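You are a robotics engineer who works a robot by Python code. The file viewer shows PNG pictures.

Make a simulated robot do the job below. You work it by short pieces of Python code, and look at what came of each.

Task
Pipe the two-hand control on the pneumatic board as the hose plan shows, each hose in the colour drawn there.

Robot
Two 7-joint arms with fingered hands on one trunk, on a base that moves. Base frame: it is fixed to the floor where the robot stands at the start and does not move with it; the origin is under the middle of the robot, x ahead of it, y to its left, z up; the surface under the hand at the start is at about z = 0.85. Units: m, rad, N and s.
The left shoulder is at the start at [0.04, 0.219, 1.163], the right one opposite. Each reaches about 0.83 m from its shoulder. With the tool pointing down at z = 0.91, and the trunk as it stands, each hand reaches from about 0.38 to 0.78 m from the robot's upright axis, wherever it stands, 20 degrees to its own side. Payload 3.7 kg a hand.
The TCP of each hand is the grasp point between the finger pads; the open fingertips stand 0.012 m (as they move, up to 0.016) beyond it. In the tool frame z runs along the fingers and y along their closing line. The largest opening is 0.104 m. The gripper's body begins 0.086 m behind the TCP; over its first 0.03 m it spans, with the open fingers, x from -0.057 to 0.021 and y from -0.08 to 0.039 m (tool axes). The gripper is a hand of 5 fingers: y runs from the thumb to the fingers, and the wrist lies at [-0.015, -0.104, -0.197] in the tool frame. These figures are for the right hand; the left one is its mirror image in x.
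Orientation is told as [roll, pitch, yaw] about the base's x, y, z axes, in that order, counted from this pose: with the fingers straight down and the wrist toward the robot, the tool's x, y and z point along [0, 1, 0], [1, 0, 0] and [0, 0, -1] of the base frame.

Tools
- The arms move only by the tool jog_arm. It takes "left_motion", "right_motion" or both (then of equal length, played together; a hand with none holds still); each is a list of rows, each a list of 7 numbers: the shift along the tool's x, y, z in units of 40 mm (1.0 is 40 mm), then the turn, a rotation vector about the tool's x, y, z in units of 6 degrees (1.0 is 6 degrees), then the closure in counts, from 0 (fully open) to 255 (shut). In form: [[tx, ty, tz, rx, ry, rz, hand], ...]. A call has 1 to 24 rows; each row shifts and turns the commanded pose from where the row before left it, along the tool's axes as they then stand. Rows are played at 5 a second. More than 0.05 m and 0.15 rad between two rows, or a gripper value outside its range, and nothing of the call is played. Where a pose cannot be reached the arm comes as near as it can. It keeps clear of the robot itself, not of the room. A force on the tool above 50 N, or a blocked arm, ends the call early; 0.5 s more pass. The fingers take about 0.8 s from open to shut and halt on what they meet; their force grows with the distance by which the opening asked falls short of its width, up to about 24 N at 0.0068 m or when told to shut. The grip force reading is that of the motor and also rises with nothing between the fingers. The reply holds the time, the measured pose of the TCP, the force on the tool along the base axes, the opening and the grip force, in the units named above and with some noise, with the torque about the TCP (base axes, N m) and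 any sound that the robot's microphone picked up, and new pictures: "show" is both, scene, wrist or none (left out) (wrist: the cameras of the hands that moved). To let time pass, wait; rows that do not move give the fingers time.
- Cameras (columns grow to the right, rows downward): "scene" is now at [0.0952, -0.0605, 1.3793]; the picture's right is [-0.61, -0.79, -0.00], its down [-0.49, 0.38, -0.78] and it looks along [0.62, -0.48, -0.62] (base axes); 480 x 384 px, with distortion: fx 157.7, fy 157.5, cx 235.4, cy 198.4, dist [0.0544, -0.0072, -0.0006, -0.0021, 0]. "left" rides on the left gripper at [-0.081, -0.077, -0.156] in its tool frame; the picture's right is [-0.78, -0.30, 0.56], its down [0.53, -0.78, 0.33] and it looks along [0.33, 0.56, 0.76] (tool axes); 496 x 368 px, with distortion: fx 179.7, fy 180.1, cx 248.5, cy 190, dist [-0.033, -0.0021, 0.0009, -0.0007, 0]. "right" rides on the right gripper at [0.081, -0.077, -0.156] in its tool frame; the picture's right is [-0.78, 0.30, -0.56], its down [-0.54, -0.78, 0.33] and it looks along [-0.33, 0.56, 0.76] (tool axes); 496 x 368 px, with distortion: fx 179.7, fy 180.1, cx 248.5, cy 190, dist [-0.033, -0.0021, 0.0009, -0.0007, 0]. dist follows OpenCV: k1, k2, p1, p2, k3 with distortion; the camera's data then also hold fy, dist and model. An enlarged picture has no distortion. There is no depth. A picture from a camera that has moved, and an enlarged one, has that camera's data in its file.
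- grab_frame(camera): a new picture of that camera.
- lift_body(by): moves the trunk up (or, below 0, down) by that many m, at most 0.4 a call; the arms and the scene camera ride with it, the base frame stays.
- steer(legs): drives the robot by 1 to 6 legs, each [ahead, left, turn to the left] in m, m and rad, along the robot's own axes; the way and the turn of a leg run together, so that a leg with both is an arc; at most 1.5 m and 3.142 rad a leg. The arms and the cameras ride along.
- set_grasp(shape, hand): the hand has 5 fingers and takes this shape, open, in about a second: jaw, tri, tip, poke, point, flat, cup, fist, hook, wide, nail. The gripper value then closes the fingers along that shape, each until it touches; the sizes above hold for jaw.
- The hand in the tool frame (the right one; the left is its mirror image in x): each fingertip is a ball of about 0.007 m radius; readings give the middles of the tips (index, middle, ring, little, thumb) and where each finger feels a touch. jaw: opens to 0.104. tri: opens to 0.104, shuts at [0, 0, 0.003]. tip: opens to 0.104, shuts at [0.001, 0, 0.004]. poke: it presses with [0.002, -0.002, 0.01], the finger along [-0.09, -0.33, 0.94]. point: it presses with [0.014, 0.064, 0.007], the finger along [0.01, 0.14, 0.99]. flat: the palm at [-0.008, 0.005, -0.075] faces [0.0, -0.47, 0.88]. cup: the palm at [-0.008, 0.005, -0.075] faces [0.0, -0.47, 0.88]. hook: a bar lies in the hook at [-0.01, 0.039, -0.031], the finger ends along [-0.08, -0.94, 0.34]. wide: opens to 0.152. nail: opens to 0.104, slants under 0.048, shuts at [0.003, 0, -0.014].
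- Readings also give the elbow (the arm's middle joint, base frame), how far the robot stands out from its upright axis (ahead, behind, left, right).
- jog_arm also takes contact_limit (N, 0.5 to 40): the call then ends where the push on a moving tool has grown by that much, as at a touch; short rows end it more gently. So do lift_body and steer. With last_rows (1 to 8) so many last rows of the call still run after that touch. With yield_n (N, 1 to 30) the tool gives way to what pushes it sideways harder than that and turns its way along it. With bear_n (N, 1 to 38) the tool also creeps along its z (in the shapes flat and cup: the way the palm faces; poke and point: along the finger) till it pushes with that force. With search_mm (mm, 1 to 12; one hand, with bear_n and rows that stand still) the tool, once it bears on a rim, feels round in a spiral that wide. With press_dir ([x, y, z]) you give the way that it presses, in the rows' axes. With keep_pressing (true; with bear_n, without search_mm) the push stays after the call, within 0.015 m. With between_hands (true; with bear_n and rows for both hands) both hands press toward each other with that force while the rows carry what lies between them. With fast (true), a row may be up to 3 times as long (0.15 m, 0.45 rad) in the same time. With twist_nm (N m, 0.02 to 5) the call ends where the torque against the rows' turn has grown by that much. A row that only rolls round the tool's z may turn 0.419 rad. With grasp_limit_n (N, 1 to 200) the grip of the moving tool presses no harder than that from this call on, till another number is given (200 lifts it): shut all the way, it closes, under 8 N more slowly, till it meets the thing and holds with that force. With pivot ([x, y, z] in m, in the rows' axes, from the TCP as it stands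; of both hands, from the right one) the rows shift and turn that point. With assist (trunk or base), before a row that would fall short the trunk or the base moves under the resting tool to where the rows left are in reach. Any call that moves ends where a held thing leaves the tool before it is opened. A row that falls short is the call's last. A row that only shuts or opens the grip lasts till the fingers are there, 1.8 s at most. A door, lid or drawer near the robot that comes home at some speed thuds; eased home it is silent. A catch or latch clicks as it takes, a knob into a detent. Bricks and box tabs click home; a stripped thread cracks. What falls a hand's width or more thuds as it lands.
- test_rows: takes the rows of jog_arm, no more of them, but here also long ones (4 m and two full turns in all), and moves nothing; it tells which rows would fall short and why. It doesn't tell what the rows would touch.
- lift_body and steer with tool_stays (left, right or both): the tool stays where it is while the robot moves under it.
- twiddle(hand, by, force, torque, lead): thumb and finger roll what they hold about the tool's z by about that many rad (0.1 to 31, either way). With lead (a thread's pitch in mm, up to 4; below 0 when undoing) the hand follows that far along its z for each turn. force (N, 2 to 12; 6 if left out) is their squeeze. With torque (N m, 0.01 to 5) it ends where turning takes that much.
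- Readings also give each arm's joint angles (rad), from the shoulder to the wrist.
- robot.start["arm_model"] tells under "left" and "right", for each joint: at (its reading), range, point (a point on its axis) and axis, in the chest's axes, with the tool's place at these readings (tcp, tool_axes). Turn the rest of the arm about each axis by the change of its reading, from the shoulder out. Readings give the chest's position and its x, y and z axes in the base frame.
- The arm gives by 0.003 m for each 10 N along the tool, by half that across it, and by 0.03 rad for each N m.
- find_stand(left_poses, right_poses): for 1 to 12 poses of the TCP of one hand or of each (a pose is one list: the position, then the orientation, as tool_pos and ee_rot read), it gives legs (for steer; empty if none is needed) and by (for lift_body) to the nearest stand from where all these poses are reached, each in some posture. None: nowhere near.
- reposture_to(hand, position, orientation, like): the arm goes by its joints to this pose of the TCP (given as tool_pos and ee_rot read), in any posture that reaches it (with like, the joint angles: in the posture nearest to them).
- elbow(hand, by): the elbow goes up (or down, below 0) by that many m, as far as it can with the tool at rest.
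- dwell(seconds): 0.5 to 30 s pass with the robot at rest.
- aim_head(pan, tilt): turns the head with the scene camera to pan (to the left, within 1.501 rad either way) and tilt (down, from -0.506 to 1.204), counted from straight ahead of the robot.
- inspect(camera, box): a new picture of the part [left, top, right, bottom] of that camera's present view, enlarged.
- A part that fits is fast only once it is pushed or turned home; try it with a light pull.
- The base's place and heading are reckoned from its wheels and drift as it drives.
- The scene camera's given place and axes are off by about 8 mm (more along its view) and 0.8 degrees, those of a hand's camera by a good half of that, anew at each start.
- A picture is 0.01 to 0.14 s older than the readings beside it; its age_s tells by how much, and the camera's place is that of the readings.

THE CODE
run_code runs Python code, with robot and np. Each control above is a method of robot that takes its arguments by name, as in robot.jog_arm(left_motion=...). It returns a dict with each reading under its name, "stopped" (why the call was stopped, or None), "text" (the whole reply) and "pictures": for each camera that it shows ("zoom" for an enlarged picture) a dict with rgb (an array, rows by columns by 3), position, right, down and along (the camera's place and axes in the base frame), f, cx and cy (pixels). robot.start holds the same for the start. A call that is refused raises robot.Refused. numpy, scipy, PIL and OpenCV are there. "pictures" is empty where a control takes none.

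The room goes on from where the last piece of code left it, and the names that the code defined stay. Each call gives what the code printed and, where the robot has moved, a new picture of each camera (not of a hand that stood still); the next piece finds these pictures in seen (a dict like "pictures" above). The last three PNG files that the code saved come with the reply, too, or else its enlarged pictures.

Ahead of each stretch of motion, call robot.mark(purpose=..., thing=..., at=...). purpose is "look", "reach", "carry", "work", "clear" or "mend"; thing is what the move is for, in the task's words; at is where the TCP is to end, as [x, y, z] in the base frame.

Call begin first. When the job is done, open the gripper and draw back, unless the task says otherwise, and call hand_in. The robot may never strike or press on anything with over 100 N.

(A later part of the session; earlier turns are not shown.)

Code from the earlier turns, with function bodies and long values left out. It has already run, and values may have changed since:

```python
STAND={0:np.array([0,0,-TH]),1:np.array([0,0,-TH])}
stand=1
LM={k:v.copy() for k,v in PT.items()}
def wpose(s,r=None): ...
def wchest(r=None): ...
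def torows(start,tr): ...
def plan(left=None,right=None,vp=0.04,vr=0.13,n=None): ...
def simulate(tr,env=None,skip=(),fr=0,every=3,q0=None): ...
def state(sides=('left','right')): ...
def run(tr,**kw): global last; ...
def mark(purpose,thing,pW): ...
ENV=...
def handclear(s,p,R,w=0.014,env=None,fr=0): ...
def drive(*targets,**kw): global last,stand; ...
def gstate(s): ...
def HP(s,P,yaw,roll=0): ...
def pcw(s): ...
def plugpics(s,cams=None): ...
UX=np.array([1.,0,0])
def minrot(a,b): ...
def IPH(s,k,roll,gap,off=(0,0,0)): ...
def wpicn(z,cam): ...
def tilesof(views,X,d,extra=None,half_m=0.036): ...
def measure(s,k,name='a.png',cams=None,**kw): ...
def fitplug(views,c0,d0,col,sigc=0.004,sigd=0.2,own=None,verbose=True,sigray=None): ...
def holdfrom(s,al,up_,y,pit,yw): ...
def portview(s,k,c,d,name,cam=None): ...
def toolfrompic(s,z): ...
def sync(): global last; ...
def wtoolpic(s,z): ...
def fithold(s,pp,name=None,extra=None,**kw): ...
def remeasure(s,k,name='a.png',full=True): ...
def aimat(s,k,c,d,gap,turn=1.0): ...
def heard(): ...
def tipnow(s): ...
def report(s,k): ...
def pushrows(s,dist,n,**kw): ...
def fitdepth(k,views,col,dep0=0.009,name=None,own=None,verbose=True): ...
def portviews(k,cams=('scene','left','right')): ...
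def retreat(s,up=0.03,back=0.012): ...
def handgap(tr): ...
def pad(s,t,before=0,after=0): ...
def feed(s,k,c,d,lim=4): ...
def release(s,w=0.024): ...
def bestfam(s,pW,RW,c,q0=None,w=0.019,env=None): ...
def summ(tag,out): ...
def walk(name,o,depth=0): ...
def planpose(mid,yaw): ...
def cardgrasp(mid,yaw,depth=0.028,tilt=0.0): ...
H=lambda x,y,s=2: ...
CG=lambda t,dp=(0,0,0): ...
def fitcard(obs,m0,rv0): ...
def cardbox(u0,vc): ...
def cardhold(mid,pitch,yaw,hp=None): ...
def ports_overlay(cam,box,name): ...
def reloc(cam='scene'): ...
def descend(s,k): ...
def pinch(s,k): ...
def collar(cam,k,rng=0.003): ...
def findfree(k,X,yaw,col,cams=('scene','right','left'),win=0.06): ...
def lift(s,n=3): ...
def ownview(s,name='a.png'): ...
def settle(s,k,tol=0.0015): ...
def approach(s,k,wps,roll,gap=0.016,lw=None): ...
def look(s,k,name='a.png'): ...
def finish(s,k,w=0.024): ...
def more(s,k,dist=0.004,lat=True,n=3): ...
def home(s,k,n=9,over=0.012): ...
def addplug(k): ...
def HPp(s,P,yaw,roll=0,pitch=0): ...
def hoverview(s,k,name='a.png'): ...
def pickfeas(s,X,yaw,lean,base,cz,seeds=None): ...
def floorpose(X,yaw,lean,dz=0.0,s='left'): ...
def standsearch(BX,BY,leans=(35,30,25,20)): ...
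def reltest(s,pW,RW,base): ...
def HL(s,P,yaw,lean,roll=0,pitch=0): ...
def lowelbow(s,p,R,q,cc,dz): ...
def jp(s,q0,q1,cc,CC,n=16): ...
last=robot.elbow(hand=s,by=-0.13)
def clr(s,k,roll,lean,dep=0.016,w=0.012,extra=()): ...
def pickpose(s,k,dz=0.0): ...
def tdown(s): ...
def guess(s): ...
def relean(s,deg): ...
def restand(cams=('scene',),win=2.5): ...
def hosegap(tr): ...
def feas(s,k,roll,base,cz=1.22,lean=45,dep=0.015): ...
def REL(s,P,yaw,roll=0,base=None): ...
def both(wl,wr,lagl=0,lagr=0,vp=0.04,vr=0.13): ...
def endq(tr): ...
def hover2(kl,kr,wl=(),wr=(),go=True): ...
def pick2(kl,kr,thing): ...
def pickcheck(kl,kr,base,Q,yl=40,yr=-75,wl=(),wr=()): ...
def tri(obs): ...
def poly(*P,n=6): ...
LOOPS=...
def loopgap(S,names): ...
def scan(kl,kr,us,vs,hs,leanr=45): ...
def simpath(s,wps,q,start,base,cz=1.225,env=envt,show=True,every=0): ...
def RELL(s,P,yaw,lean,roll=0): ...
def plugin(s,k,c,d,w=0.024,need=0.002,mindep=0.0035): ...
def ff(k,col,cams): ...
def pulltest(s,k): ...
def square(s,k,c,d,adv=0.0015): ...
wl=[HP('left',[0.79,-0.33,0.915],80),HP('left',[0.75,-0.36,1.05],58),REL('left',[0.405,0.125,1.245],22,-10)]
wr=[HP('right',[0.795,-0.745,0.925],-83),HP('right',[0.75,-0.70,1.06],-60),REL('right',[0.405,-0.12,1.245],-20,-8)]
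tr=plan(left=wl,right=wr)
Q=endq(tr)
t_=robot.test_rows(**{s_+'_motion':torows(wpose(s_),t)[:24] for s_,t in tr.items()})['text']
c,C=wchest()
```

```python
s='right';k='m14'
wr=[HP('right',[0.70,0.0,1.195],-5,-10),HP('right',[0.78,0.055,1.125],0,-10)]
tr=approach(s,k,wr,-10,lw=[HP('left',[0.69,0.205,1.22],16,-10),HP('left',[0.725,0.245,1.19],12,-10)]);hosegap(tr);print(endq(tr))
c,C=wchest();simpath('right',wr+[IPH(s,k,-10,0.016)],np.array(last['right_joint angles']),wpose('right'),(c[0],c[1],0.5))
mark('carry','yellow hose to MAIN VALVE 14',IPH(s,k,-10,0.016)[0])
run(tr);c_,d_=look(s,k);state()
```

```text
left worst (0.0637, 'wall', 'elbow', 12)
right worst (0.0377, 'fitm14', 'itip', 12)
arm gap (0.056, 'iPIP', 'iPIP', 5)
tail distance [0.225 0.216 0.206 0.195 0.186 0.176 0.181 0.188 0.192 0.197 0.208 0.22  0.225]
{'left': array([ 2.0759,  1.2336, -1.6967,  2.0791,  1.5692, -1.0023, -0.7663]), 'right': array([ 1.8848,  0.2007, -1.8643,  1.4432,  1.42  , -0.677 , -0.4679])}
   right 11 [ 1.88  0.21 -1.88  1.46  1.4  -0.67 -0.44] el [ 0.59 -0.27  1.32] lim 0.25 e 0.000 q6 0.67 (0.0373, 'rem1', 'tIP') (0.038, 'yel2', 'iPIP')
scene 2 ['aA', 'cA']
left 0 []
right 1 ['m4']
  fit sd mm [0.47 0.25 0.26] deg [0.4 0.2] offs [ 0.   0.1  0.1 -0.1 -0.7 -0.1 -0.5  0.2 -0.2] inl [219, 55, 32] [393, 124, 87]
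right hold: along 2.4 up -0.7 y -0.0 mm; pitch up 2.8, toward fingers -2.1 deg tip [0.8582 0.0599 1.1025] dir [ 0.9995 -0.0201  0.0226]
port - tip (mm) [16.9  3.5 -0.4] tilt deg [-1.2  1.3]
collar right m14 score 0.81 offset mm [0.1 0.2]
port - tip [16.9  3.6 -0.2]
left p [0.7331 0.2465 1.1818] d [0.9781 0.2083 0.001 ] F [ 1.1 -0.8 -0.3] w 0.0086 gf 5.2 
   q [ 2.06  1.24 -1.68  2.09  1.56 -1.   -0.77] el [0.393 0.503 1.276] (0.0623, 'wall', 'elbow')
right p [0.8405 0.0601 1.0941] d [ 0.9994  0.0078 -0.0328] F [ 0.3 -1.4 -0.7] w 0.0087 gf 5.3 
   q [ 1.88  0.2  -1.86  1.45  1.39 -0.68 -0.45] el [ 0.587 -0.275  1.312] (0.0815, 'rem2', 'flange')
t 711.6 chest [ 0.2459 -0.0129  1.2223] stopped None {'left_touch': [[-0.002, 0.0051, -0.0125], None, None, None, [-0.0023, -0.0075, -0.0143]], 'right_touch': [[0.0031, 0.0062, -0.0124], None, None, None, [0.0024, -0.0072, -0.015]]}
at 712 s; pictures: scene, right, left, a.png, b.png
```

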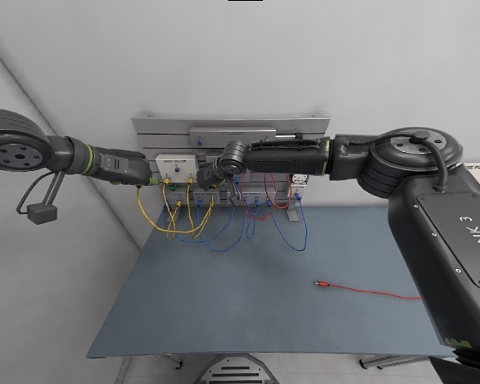

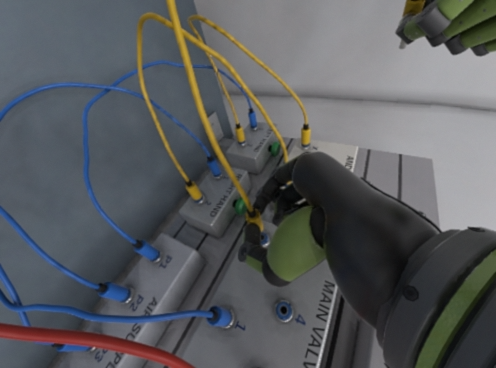

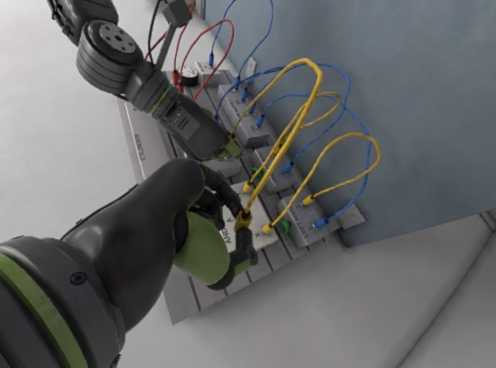

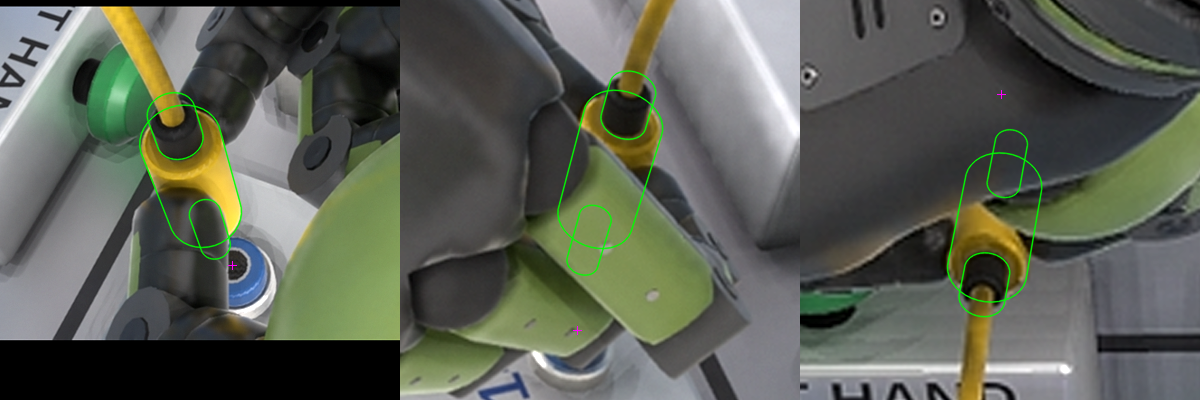

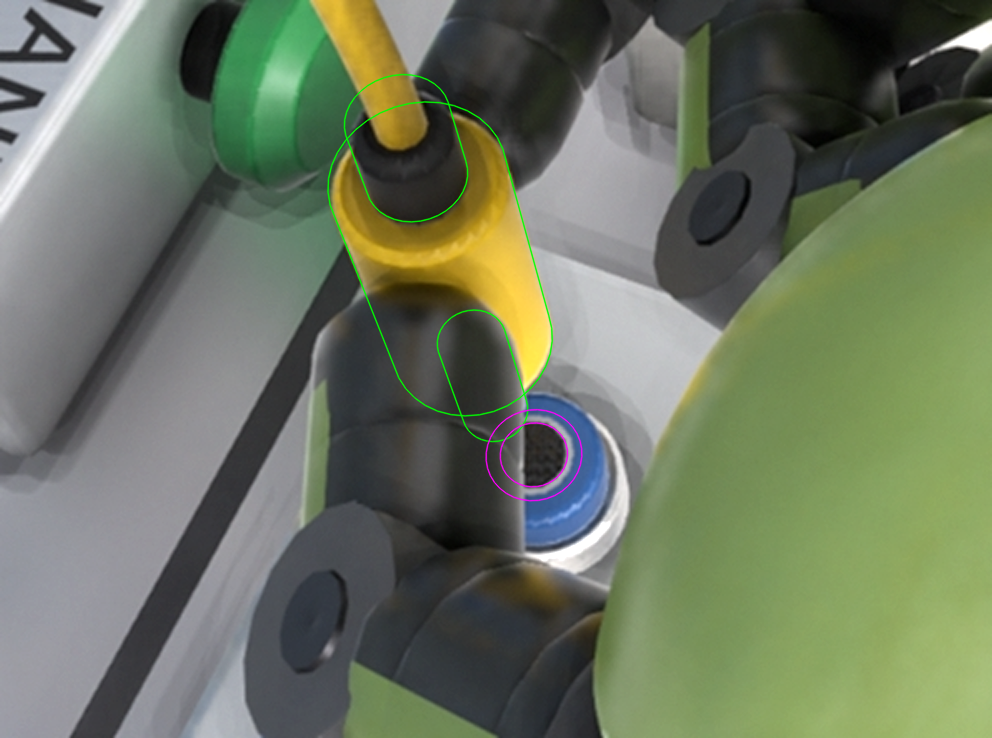

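```python
print(handclear(s,*aimat(s,k,c_,d_,-0.017),w=0.019,env={'b':ENV['btnR']}))
ok=plugin(s,k,c_,d_,w=0.024);print(ok);ownview(s)
```

```text
(0.047, 'b', 'itip')
clearance at home (0.0073, 'main', 'lDIP')
STOPPED stopped in row 7 (right hand): the force on the tool changed by as much as was asked; the commanded pose now lies on the row's line, as far along as the tool got
t 713.6 depth 0.3 lat [1.9 0.4] F [-0.3  0.6 -0.2] gf 7.8 [] stopped in row 7 (right hand): the force on the tool changed by as much as was asked; the commanded pose now lies on the row's line, as far along as the tool got
NOT IN
False
at 714 s; pictures: scene, right, a.png
```

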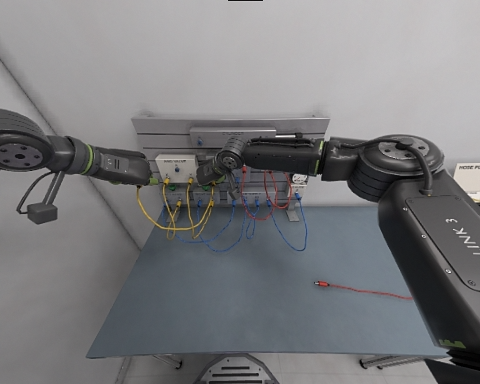

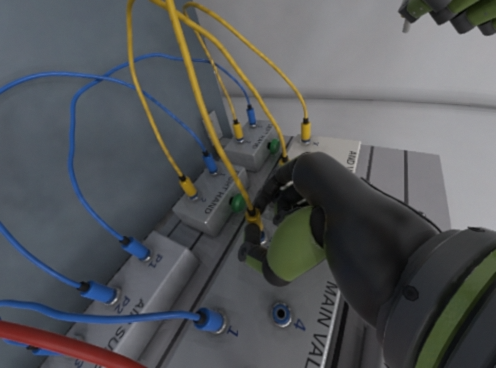

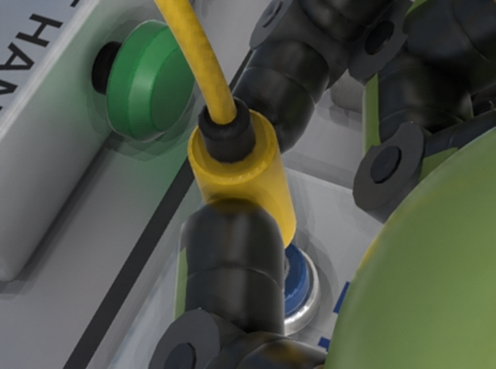

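```python
c_,d_=look(s,k);report(s,k)
```

```text
scene 2 ['aA', 'cA']
left 0 []
right 1 ['m4']
  fit sd mm [0.47 0.26 0.27] deg [0.4 0.3] offs [ 0.  -0.   0.1 -0.5 -0.2 -0.2  0.1  0.6 -0.1] inl [218, 49, 32] [381, 136, 90]
right hold: along 1.3 up -0.8 y -0.0 mm; pitch up 3.0, toward fingers -5.1 deg tip [0.874  0.0637 1.1029] dir [ 0.9989 -0.0463  0.0115]
port - tip (mm) [ 1.1 -0.3 -0.8] tilt deg [-2.7  0.7]
collar right m14 score 0.10 offset mm [-2.8  1.4]
port - tip [ 1.1 -0.3 -0.8]
t 713.6 depth -1.1 lat [0.7 1. ] F [-0.3  0.6 -0.2] gf 7.8 [] stopped in row 7 (right hand): the force on the tool changed by as much as was asked; the commanded pose now lies on the row's line, as far along as the tool got
at 714 s; pictures: a.png, b.png
```

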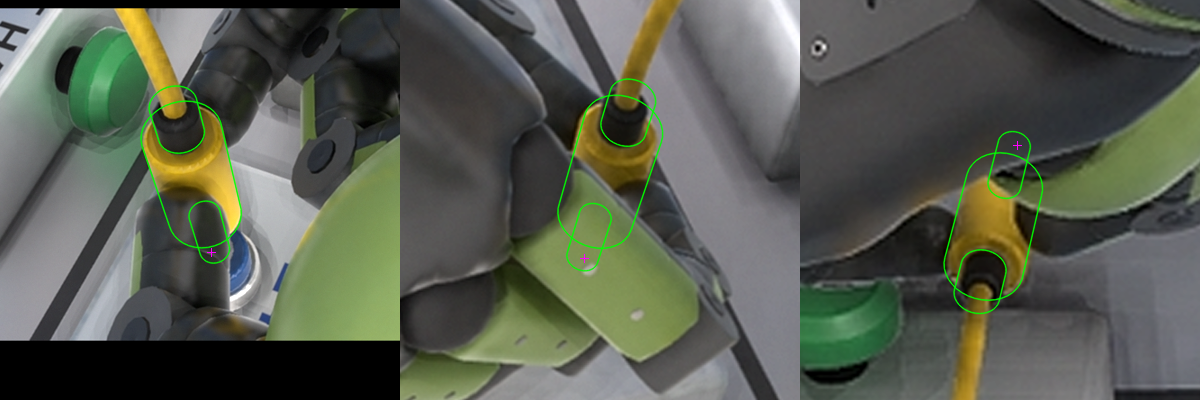

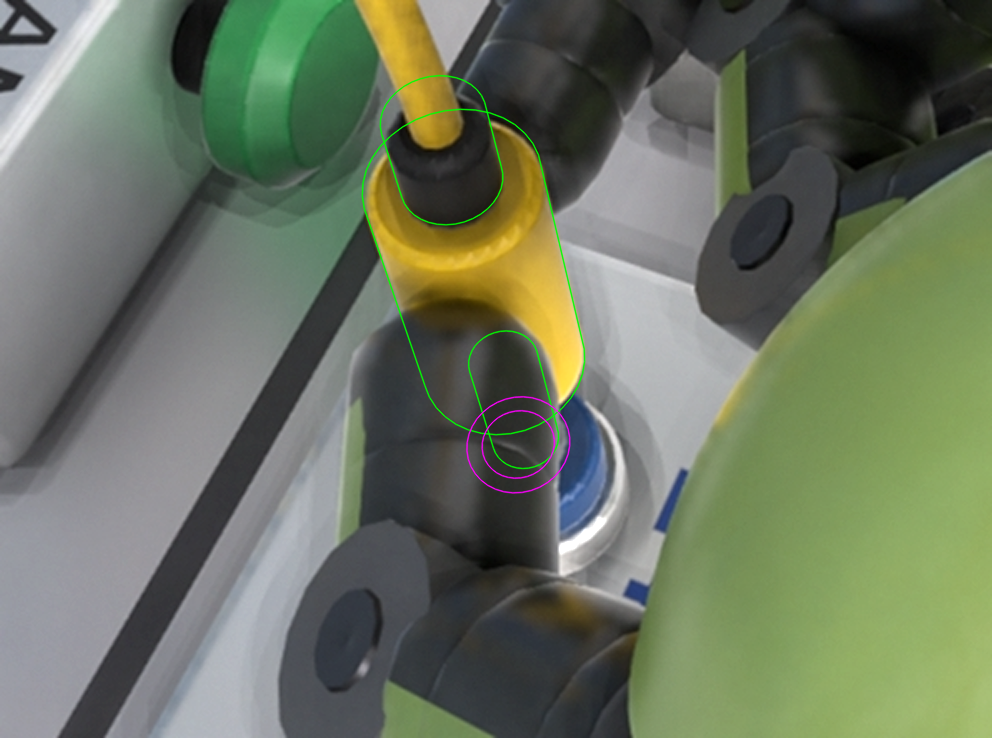

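```python
ok=plugin(s,k,c_,d_,w=0.024);print(ok);ownview(s)
```

```text
clearance at home (0.006, 'main', 'lDIP')
STOPPED stopped in row 6 (right hand): the force on the tool changed by as much as was asked; the commanded pose now lies on the row's line, as far along as the tool got
t 715.9 depth 6.1 lat [-1.6  0.1] F [ 3.2 -0.5  1.2] gf 10.9 [] stopped in row 6 (right hand): the force on the tool changed by as much as was asked; the commanded pose now lies on the row's line, as far along as the tool got
STOPPED stopped in row 9 (right hand): the force on the tool changed by as much as was asked; the commanded pose now lies on the row's line, as far along as the tool got
t 718.5 depth 14.8 lat [0.7 0.2] F [-5.4 -0.9  2. ] gf 24.0 ['heard: snap'] stopped in row 9 (right hand): the force on the tool changed by as much as was asked; the commanded pose now lies on the row's line, as far along as the tool got
t 719.8 depth 12.4 lat [-0.7  0.7] F [7.6 2.3 2.1] gf 24.0 [] None
720.9 right gf 0.0 w 0.0247 tips [0.0017, 0.0198, -0.0139] [0.0021, -0.0213, -0.0152] touch [None, None, None, None, None]
True
at 721 s; pictures: scene, right, a.png
```

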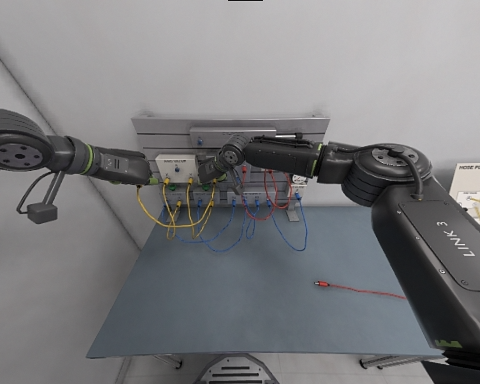

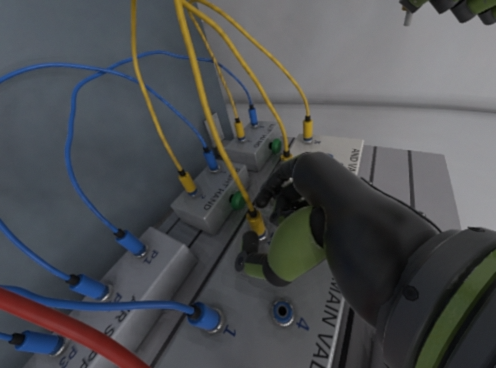

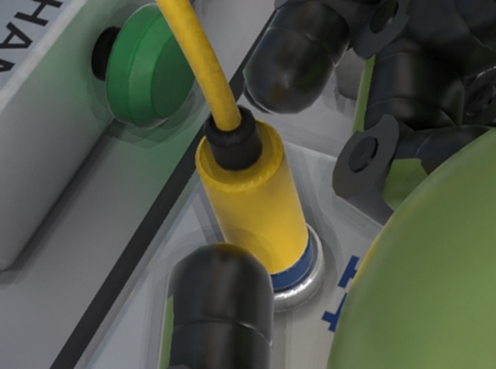

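```python
addplug('m14')
s='left';k='aA'
wr=[retreat('right'),HP('right',[0.76,0.035,1.18],-8,-8),HP('right',[0.68,-0.02,1.22],-20,-5)]
tr=both([HP('left',[0.79,0.21,1.155],2,-10),IPH(s,k,-10,0.016)],wr,lagl=3,vp=0.03,vr=0.11)
simulate(tr,every=0);handgap(tr)
c,C=wchest();simpath('right',wr,np.array(last['right_joint angles']),wpose('right'),(c[0],c[1],0.5))
env={a:b for a,b in ENV.items() if a!='fit'+k};print(handclear(s,*IPH(s,k,-10,-0.017),w=0.017,env=env))
mark('carry','yellow hose to AND A',IPH(s,k,-10,0.016)[0])
run(tr,grasp_limit_n=12);c_,d_=look(s,k);state()
```

```text
left worst (0.0325, 'fitaA', 'ttip', 10)
right worst (0.0047, 'plm14', 'ttip', 0)
arm gap (0.061, 'iPIP', 'iPIP', 5)
   right 9 [ 2.28  0.48 -1.77  2.13  1.27 -1.1   0.34] el [ 0.51 -0.35  1.41] lim 0.38 e 0.000 q6 0.74 (0.0164, 'main', 'lDIP') (0.042, 'yel2', 'iPIP')
(0.0062, 'and', 'rPIP')
scene 1 ['cA']
left 1 ['m4']
right 1 ['m4']
  fit sd mm [0.45 0.24 0.25] deg [0.3 0.3] offs [-0.  -0.1  0.2  0.4 -0.1 -0.2 -0.7  0.  -0.2] inl [225, 56, 27] [396, 181, 98]
left hold: along -1.7 up -2.3 y -1.4 mm; pitch up 4.9, toward fingers -5.0 deg tip [0.8598 0.2019 1.1429] dir [0.9968 0.058  0.0559]
port - tip (mm) [15.2 -1.4 -2.8] tilt deg [3.3 3.2]
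collar left aA score 0.27 offset mm [-0.6 -0. ]
port - tip [15.2 -1.4 -2.8]
left p [0.8463 0.1989 1.1347] d [ 0.999  -0.014  -0.0436] F [-0.1  0.6 -0.3] w 0.0086 gf 5.5 
   q [ 1.85  0.92 -1.69  1.6   1.82 -0.85 -1.25] el [0.487 0.448 1.274] (0.0962, 'and', 'flange')
right p [ 0.6884 -0.0234  1.2118] d [ 0.9392 -0.3435  0.0036] F [-0.5 -0.7  1. ] w 0.0242 gf 0.1 
   q [ 2.27  0.46 -1.74  2.12  1.27 -1.12  0.33] el [ 0.512 -0.353  1.407] (0.2295, 'recB', 'flange')
t 723.6 chest [ 0.2462 -0.0129  1.22  ] stopped None {'left_touch': [[-0.0025, 0.0055, -0.0136], None, None, None, [-0.0025, -0.0077, -0.0138]]}
at 724 s; pictures: scene, right, left, a.png, b.png
```

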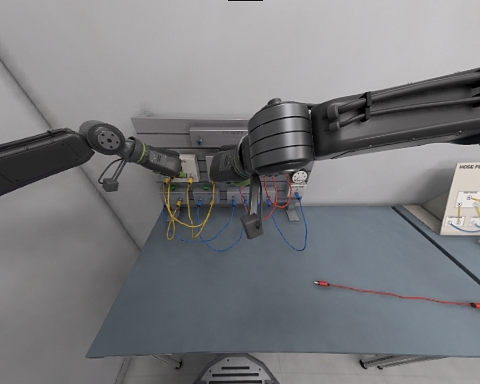

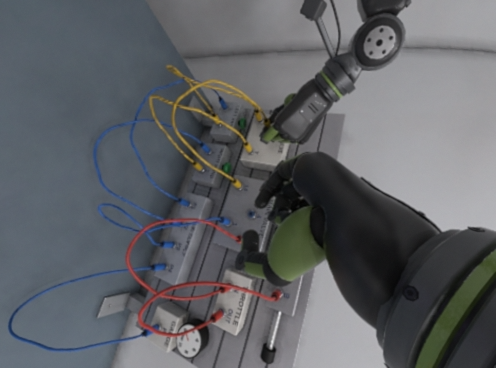

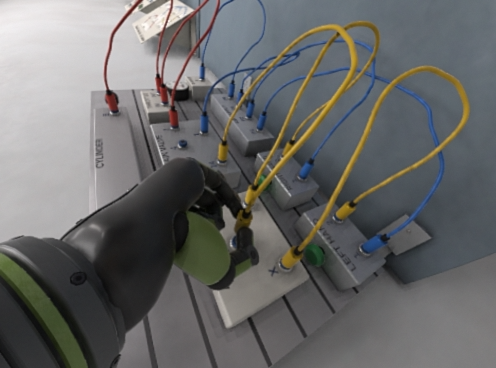

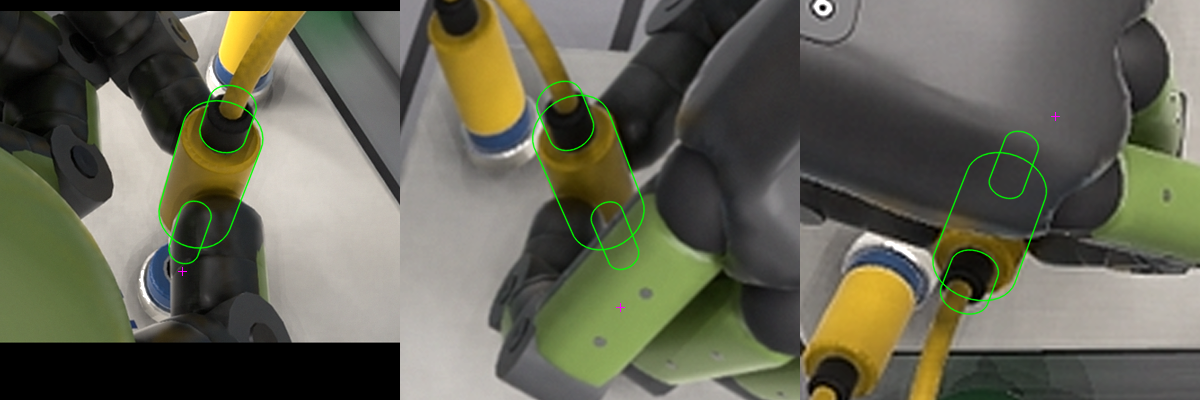

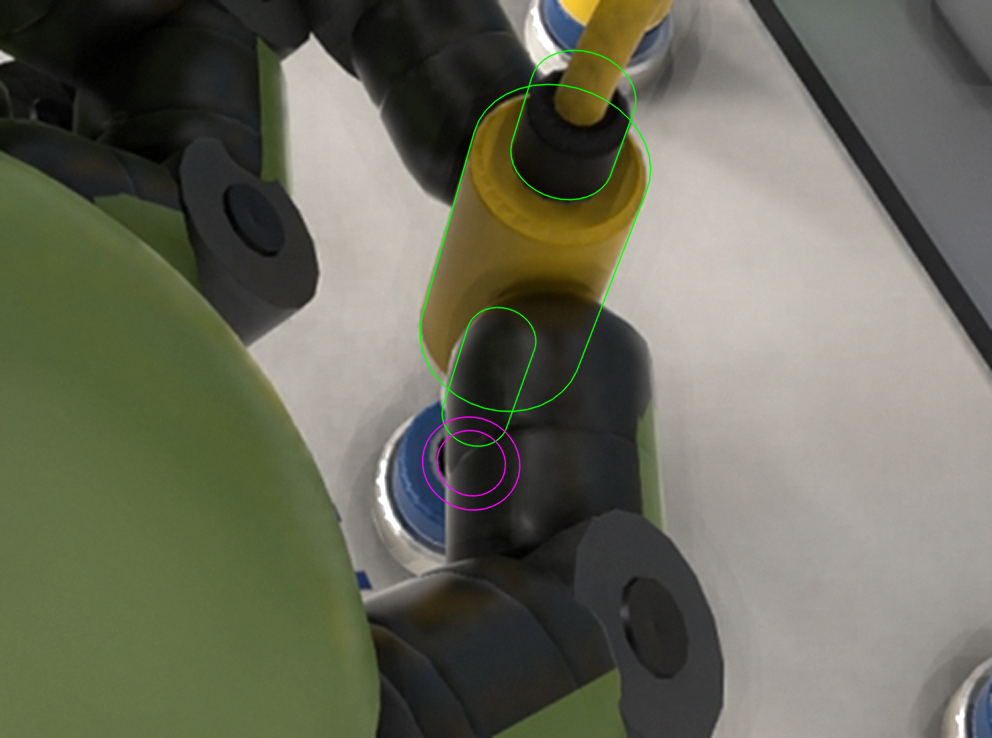

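```python
LM[k][1]-=0.0005
ok=plugin(s,k,c_,d_,w=0.022,need=0.004);print(ok);ownview(s)
```

```text
clearance at home (0.0061, 'and', 'rPIP')
STOPPED stopped in row 9 (left hand): the force on the tool changed by as much as was asked; the commanded pose now lies on the row's line, as far along as the tool got
t 726.0 depth 4.0 lat [ 1.1 -0.6] F [1.6 1.2 0.3] gf 10.3 [] stopped in row 9 (left hand): the force on the tool changed by as much as was asked; the commanded pose now lies on the row's line, as far along as the tool got
STOPPED stopped in row 9 (left hand): the force on the tool changed by as much as was asked; the commanded pose now lies on the row's line, as far along as the tool got
t 728.4 depth 15.0 lat [0.1 1.4] F [-5.6  3.3  3. ] gf 24.1 ['heard: snap'] stopped in row 9 (left hand): the force on the tool changed by as much as was asked; the commanded pose now lies on the row's line, as far along as the tool got
t 729.7 depth 12.9 lat [0.7 1.2] F [7.8 2.  1.3] gf 24.0 [] None
730.8 left gf 0.1 w 0.0231 tips [-0.0013, 0.019, -0.0126] [-0.0031, -0.0197, -0.0149] touch [None, None, None, None, None]
True
at 731 s; pictures: scene, left, a.png
```

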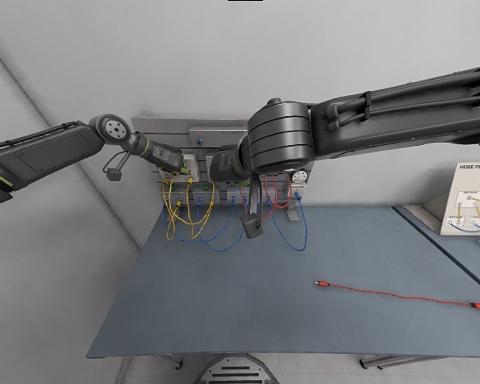

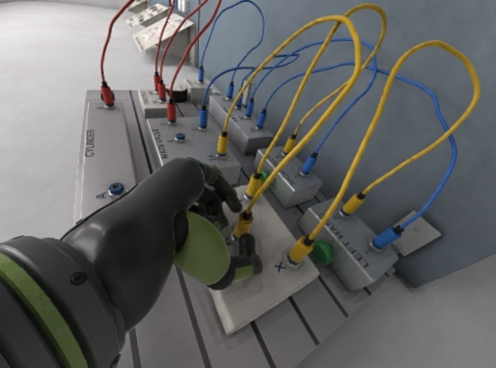

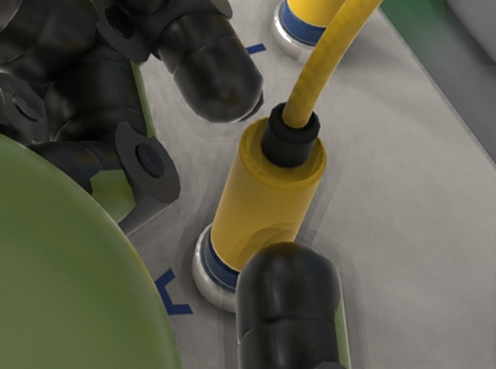

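```python
addplug('aA')
LOOPS['yel3']=poly([.84,.199,1.14],[.78,.20,1.125],[.72,.18,1.07],[.69,.13,1.03],[.72,.08,1.05],[.78,.062,1.09],[.84,.062,1.102])
RL=[0.41,0.16,1.23];RR=[0.41,-0.19,1.24]
wl=[retreat('left'),HP('left',[0.76,0.19,1.20],15,-8),REL('left',RL,55)]
wr=[REL('right',RR,-55)]
tr=both(wl,wr);simulate(tr,every=0);handgap(tr);Q=endq(tr)
c,C=wchest();simpath('left',wl,np.array(last['left_joint angles']),wpose('left'),(c[0],c[1],0.5));simpath('right',wr,np.array(last['right_joint angles']),wpose('right'),(c[0],c[1],0.5))
for base in [(0.13,-0.52,0),(0.10,-0.52,0),(0.16,-0.51,-5)]:
    print(base)
    simpath('left',[pickpose('left','Jl',0.06),pickpose('left','Jl')],Q['left'],REL('left',RL,55,base=base),base)
    simpath('right',[pickpose('right','Jr',0.06),pickpose('right','Jr')],Q['right'],REL('right',RR,-55,base=base),base)
for r in (-25,-20,-10,0): print(r,'R m4',clr('right','m4',r,45),'L cA',clr('left','cA',r,45),'L m4',clr('left','m4',r,45))
```

```text
left worst (0.0071, 'plaA', 'ttip', 0)
right worst (0.1501, 'recB', 'iDIP', 6)
arm gap (0.133, 'cam', 'cam', 10)
   left 11 [ 2.3   0.7  -1.72  2.31  1.24 -1.59  0.68] el [0.47 0.4  1.39] lim 0.20 e 0.000 q6 0.90 (0.0156, 'fitaA', 'ttip') (0.022, 'yel3', 'ttip')
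   right 7 [ 2.45  0.84 -1.85  2.35  1.28 -1.49  0.6 ] el [ 0.44 -0.45  1.4 ] lim 0.17 e 0.000 q6 1.15 (0.1635, 'rem2', 'itip') (0.06, 'red2', 'itip')
(0.13, -0.52, 0)
   left 12 [ 1.48  0.39 -2.27  1.86  0.52 -1.64  1.45] el [ 0.47 -0.19  1.18] lim 0.14 e 0.000 q6 1.60 (0.2188, 'regP', 'iPIP') (0.079, 'gauge', 'rPIP')
   right 12 [ 1.51  0.37 -2.34  1.95  0.71 -1.75  1.71] el [ 0.47 -0.84  1.19] lim 0.08 e 0.000 q6 1.51 (0.0906, 'table2', 'rPIP') (0.359, 'gauge', 'cam')
(0.1, -0.52, 0)
   left 12 [ 1.47  0.39 -2.24  1.76  0.53 -1.56  1.38] el [ 0.44 -0.19  1.18] lim 0.17 e 0.000 q6 1.56 (0.2204, 'regP', 'iPIP') (0.079, 'gauge', 'rPIP')
   right 12 [ 1.52  0.37 -2.32  1.85  0.72 -1.69  1.63] el [ 0.44 -0.84  1.2 ] lim 0.11 e 0.000 q6 1.50 (0.0906, 'table2', 'rPIP') (0.359, 'gauge', 'cam')
(0.16, -0.51, -5)
   left 12 [ 1.47  0.45 -2.31  2.    0.53 -1.75  1.58] el [ 0.52 -0.19  1.18] lim 0.09 e 0.000 q6 1.61 (0.2173, 'regP', 'iPIP') (0.079, 'gauge', 'rPIP')
   right 12 [ 1.5   0.32 -2.35  1.99  0.69 -1.78  1.73] el [ 0.48 -0.84  1.19] lim 0.07 e 0.000 q6 1.50 (0.0906, 'table2', 'rPIP') (0.359, 'gauge', 'cam')
-25 R m4 (0.0112, 'main', 'lPIP') L cA (0.0128, 'cyl', 'rPIP') L m4 (-0.0032, 'rem2', 'iPIP')
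-20 R m4 (0.0123, 'main', 'lPIP') L cA (0.0128, 'cyl', 'rPIP') L m4 (-0.0024, 'rem2', 'iPIP')
-10 R m4 (0.0102, 'plm2', 'tIP') L cA (0.0128, 'cyl', 'rPIP') L m4 (0.0038, 'rem2', 'iPIP')
0 R m4 (0.0073, 'plm2', 'tIP') L cA (0.0132, 'cyl', 'rPIP') L m4 (0.0117, 'rem2', 'iPIP')
at 731 s; pictures: none, as the robot has not moved
```

```python
mark('clear','yellow hose at AND A',tr['left'][-1][0]);run(tr)
V=[]
for kk in ('m14','aA','aY'):
    print(kk,end=' ');fitdepth(kk,portviews(kk),'y',name={'m14':'a.png','aA':'b.png','aY':'c.png'}[kk])
mark('reach','red hose',LM['Jl'])
drive((0.11,-0.52,0));sync();restand(cams=('scene','left'))
ff('Jl','r',('left','scene'));ff('Jr','r',('right','scene'))
```

```text
m14 depth on axis mm 12.5
aA depth on axis mm 10.0
aY depth on axis mm 12.0
legs [[-0.135 -0.506 -0.   ]]
at [ 0.1005 -0.5416  1.2204] 0.0028545642974410123 None
scene 0 []
left 1 ['cA']
stand [ 0.098 -0.544  1.22 ] new obs 1
left [ 0.5804 -0.3266  0.8577] 82.9 rms 0.22 size 0.24
scene [ 0.5794 -0.3275  0.8577] 82.8 rms 0.2 size 0.19
Jl2 [ 0.5799 -0.327   0.8577] [82.9011 82.7972] was [ 0.5901 -0.3145  0.8577]
right [ 0.5258 -0.7627  0.8577] -96.5 rms 0.16 size 0.19
scene [ 0.5261 -0.7629  0.8577] -96.1 rms 0.17 size 0.16
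Jr2 [ 0.526  -0.7628  0.8577] [-96.5432 -96.0759] was [ 0.5365 -0.7502  0.8577]
at 737 s; pictures: scene, right, left, a.png, b.png, c.png
```

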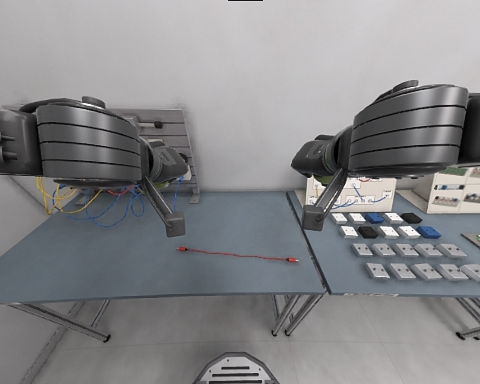

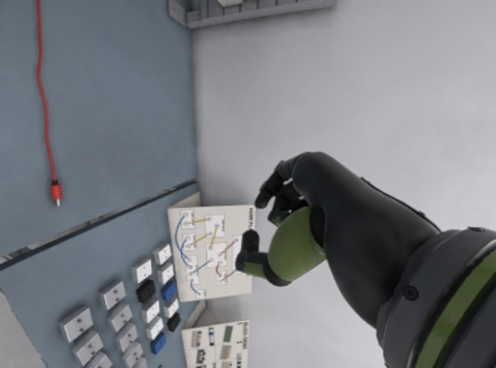

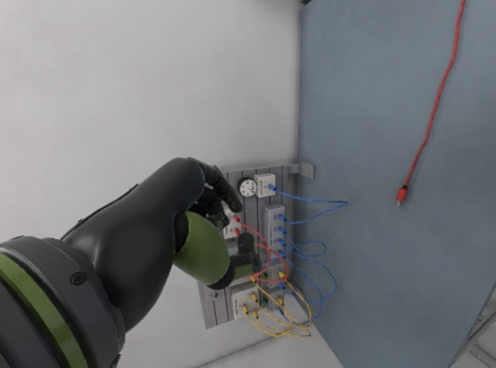

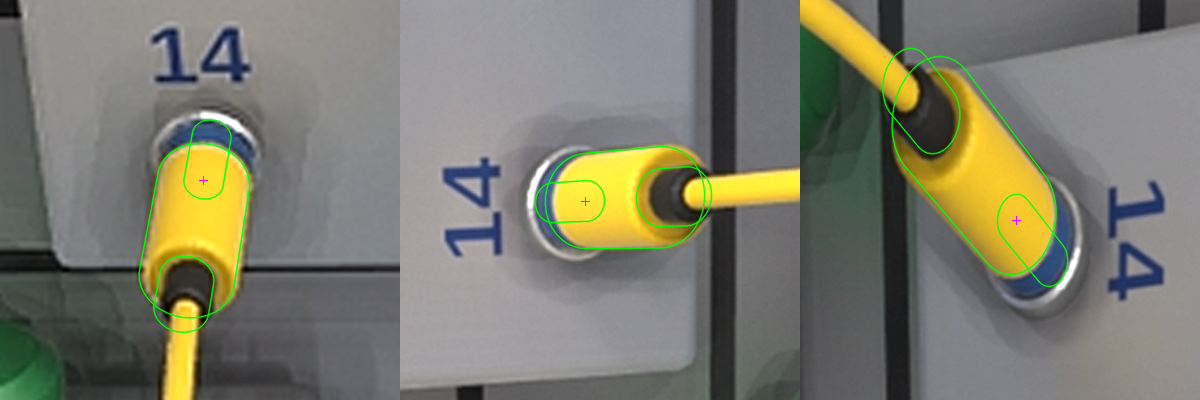

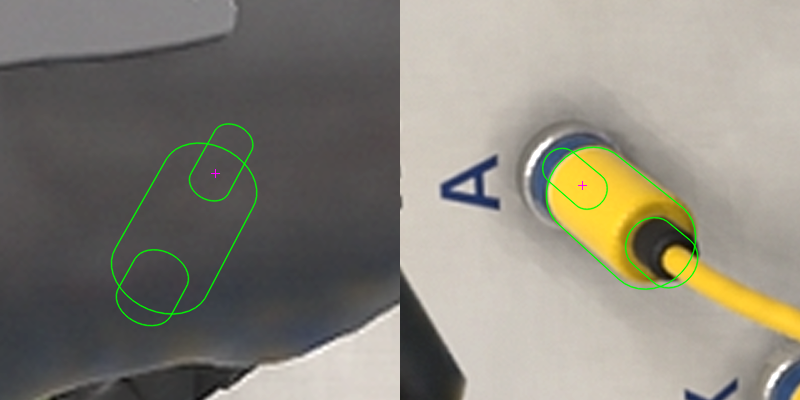

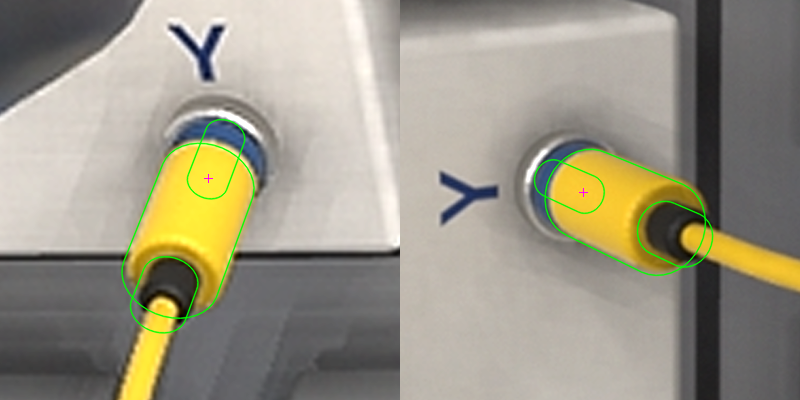

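```python
print(STAND[stand],STAND[stand-1])
tr=hover2('Jl2','Jr2')
t_=robot.test_rows(**{s_+'_motion':torows(wpose(s_),t) for s_,t in tr.items()})['text'];print(t_[:60])
if t_.startswith('every'):
    mark('reach','red hose (both plugs)',pickpose('left','Jl2')[0])
    run(tr,grasp_limit_n=10);settle('left','Jl2');settle('right','Jr2');hoverview('left','Jl2','a.png');hoverview('right','Jr2','b.png');state()
```

```text
[0.0325 0.0201 0.1881] [0.033  0.022  0.1917]
left worst (0.008, 'table', 'itip', 11)
right worst (0.008, 'table', 'itip', 11)
arm gap (0.067, 'cam', 'cam', 9)
every row is in reach
left fingertips at the last pose, as n
hover error mm [ 0.8 -1.5  3. ]
hover error mm [-1.4 -1.1  0.6]
left p [ 0.5813 -0.3158  0.8545] d [0.1303 0.9915 0.0013] F [ 0.4 -0.2  1.3] w 0.0237 gf 0.1 
   q [ 1.46  0.45 -2.2   1.83  0.48 -1.61  1.35] el [ 0.43  -0.194  1.181] (0.0436, 'table', 'cam')
right p [ 0.5272 -0.7717  0.857 ] d [-0.1094 -0.994   0.0025] F [-0.8  1.1 -0.8] w 0.0242 gf 0.0 
   q [ 1.52  0.36 -2.3   1.9   0.74 -1.74  1.65] el [ 0.442 -0.854  1.199] (0.0455, 'table', 'cam')
t 740.6 chest [ 0.1012 -0.5394  1.2255] stopped None {}
at 741 s; pictures: scene, right, left, a.png, b.png
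```

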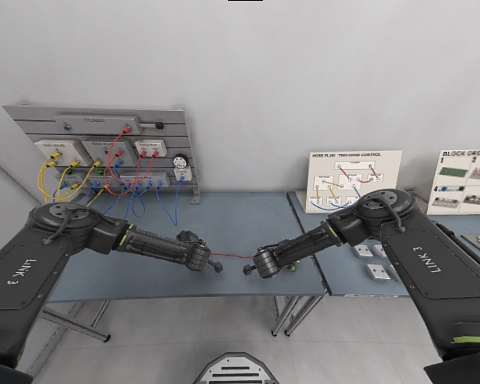

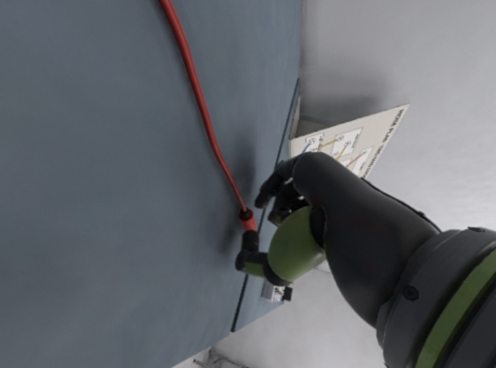

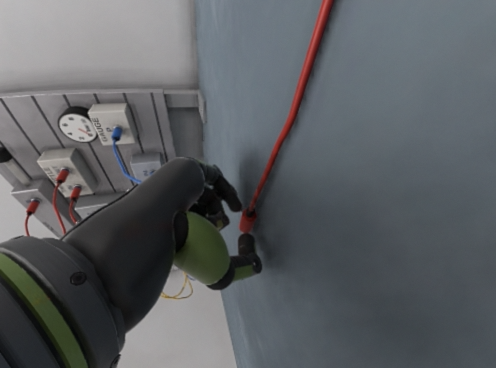

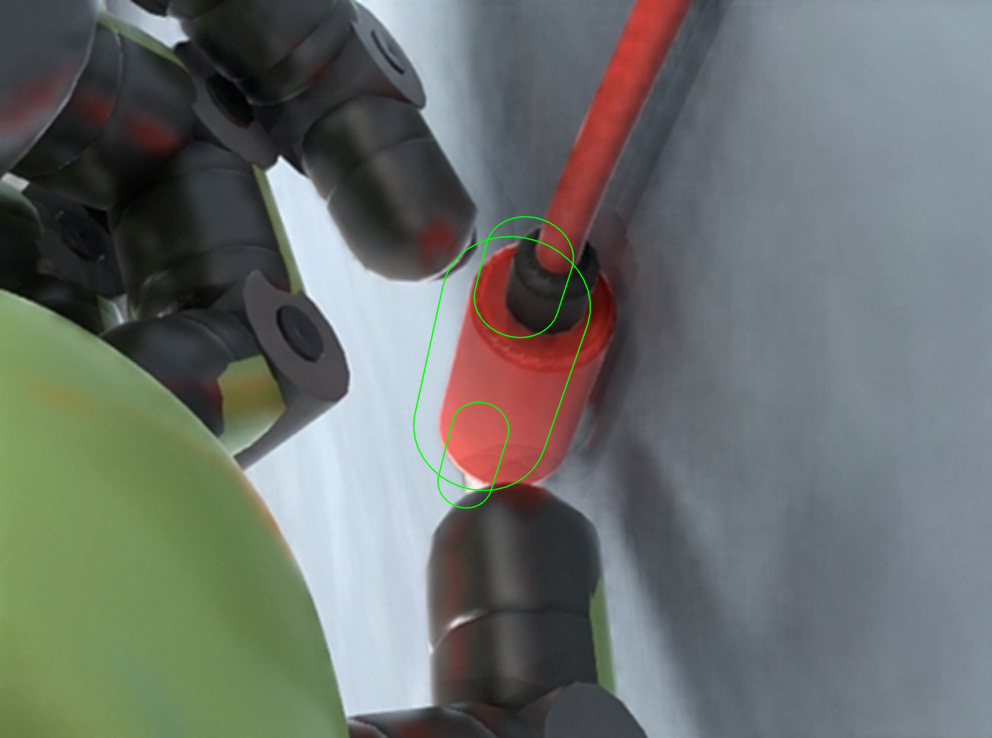

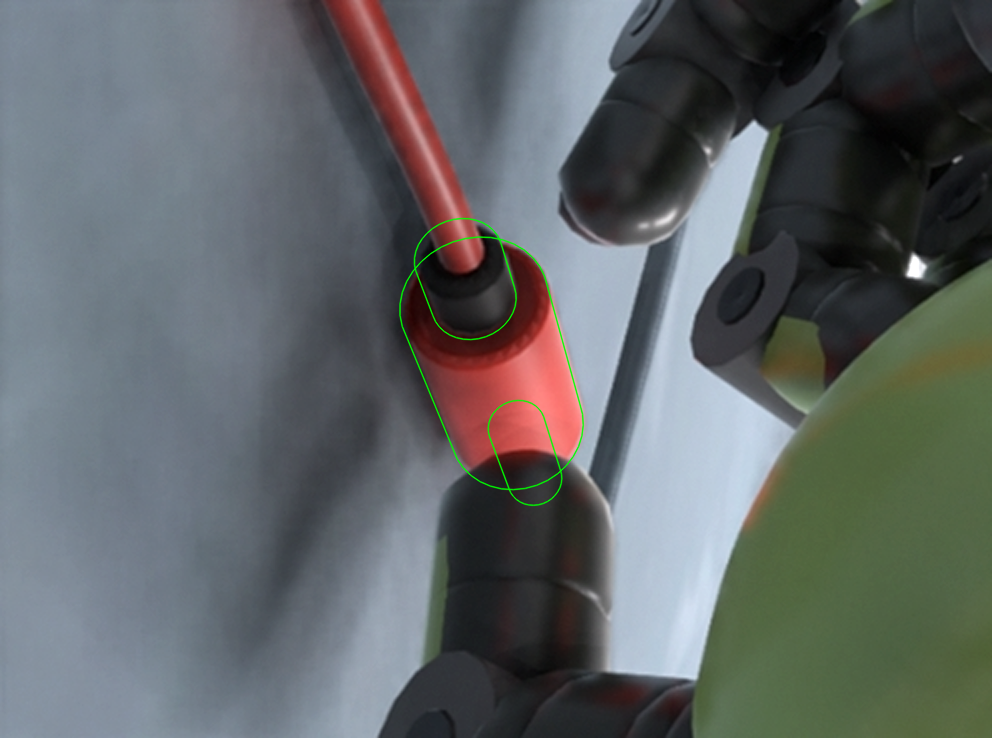

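```python
pick2('Jl2','Jr2','red hose');state()
```

```text
STOPPED stopped in row 4 (left hand): the force on the tool changed by as much as was asked; the commanded pose now lies on the row's line, as far along as the tool got
z of pinch 0.8583280937212852 F [ 0.  -0.2  1.5]
743.7 left gf 10.2 w 0.0095 tips [-0.0044, 0.0108, -0.0142] [-0.0026, -0.0133, -0.0144] touch [[-0.0032, 0.0063, -0.0107], None, None, None, [-0.0008, -0.0083, -0.0115]]
STOPPED stopped in row 4 (right hand): the force on the tool changed by as much as was asked; the commanded pose now lies on the row's line, as far along as the tool got
z of pinch 0.8584171246628141 F [-0.1 -0.3  1.3]
746.1 right gf 5.2 w 0.0106 tips [0.0031, 0.0109, -0.0131] [0.0018, -0.0147, -0.0148] touch [[0.0057, 0.0074, -0.008], None, None, None, [0.0023, -0.0082, -0.0138]]
747.0 left gf 6.1 w 0.0089 tips [-0.0034, 0.0111, -0.0123] [-0.0017, -0.0138, -0.0152] touch [[-0.0022, 0.0044, -0.0118], None, None, None, [-0.0021, -0.0077, -0.0122]]
747.0 right gf 5.6 w 0.0086 tips [0.0034, 0.0119, -0.013] [0.003, -0.0135, -0.0147] touch [[0.0021, 0.0057, -0.0122], None, None, None, [0.0031, -0.0081, -0.0139]]
left p [ 0.5812 -0.3205  0.8658] d [0.1206 0.9927 0.0006] F [ 0.8 -1.2 -1.1] w 0.0089 gf 6.1 
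   q [ 1.47  0.46 -2.18  1.85  0.5  -1.63  1.34] el [ 0.43  -0.193  1.184] (0.0537, 'table', 'cam')
right p [ 0.5266 -0.7703  0.8641] d [-0.1096 -0.994   0.0016] F [-0.1  0.3 -0.1] w 0.0086 gf 5.6 
   q [ 1.53  0.37 -2.28  1.92  0.74 -1.76  1.64] el [ 0.441 -0.856  1.202] (0.0529, 'table', 'cam')
t 747.0 chest [ 0.101  -0.5394  1.2255] stopped None {'left_touch': [[-0.0022, 0.0044, -0.0118], None, None, None, [-0.0021, -0.0077, -0.0122]], 'right_touch': [[0.0021, 0.0057, -0.0122], None, None, None, [0.0031, -0.0081, -0.0139]]}
at 747 s; pictures: scene, right, left, a.png
```

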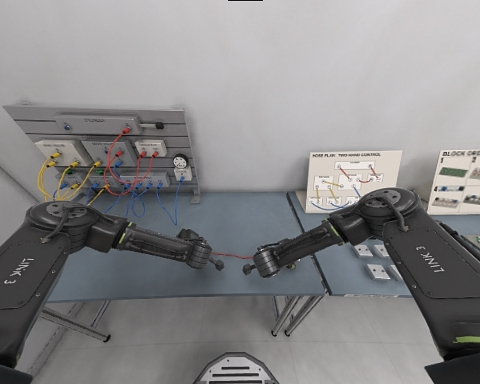

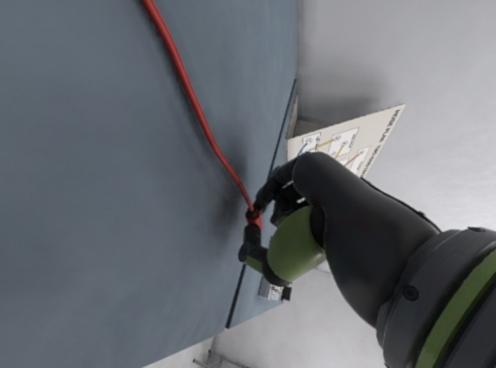

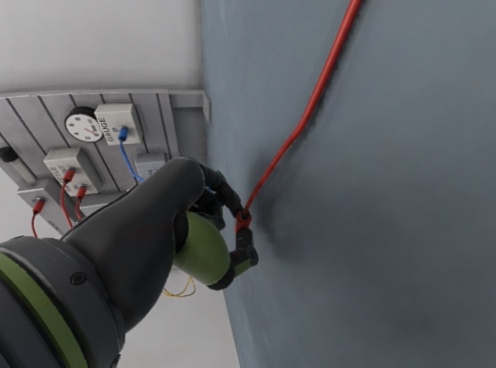

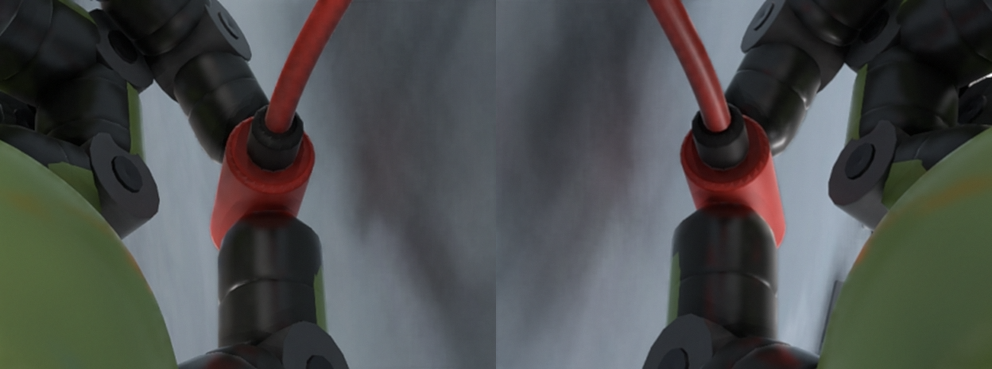

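```python
sync()
wl=[HP('left',[0.575,-0.34,0.93],79),HP('left',[0.55,-0.375,1.08],55),REL('left',[0.405,0.125,1.255],22,-10)]
wr=[HP('right',[0.526,-0.755,0.93],-90),HP('right',[0.525,-0.72,1.08],-60),REL('right',[0.405,-0.11,1.25],-18,-12)]
tr=plan(left=wl,right=wr);simulate(tr,every=0);handgap(tr);hosegap(tr);Q=endq(tr);print(Q)
t_=robot.test_rows(**{s_+'_motion':torows(wpose(s_),t)[:24] for s_,t in tr.items()})['text'];print(len(tr['left']),t_[:100])
for base in [(0.25,-0.03,0)]:
    simpath('right',[HP('right',[0.71,-0.035,1.21],-5,-18),HP('right',[0.78,0.0,1.165],0,-18),IPH('right','m4',-18,0.016),IPH('right','m4',-18,-0.016)],Q['right'],REL('right',[0.405,-0.11,1.25],-18,-12,base=base),base)
    simpath('left',[HP('left',[0.72,0.19,1.26],12,-12),IPH('left','cA',-12,0.016),IPH('left','cA',-12,-0.016)],Q['left'],REL('left',[0.405,0.125,1.255],22,-10,base=base),base)
```

```text
left worst (0.0309, 'table', 'itip', 0)
right worst (0.0303, 'table', 'itip', 0)
arm gap (0.061, 'cam', 'cam', 0)
tail distance [0.388 0.382 0.369 0.354 0.339 0.325 0.311 0.295 0.279 0.263 0.249 0.235 0.224 0.219]
{'left': array([ 2.3748,  0.8113, -1.6987,  2.2398,  1.5083, -1.2223,  0.0106]), 'right': array([ 2.5227,  0.7645, -1.8838,  2.231 ,  1.576 , -1.0645, -0.0487])}
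14 every row is in reach
left fingertips at the last pose, as now bent (base frame): [[0.387, -0.527, 1
   right 10 [ 1.96  0.17 -1.86  1.22  1.78 -0.86 -0.89] el [ 0.58 -0.28  1.34] lim 0.31 e 0.000 q6 0.79 (0.0086, 'fitm4', 'ttip') (0.021, 'red1', 'tIP')
   left 10 [ 2.01  0.59 -1.67  1.3   1.93 -1.06 -1.2 ] el [0.54 0.35 1.34] lim 0.29 e 0.000 q6 1.03 (0.0087, 'fitcA', 'ttip') (0.124, 'yel3', 'ttip')
at 747 s; pictures: scene
```

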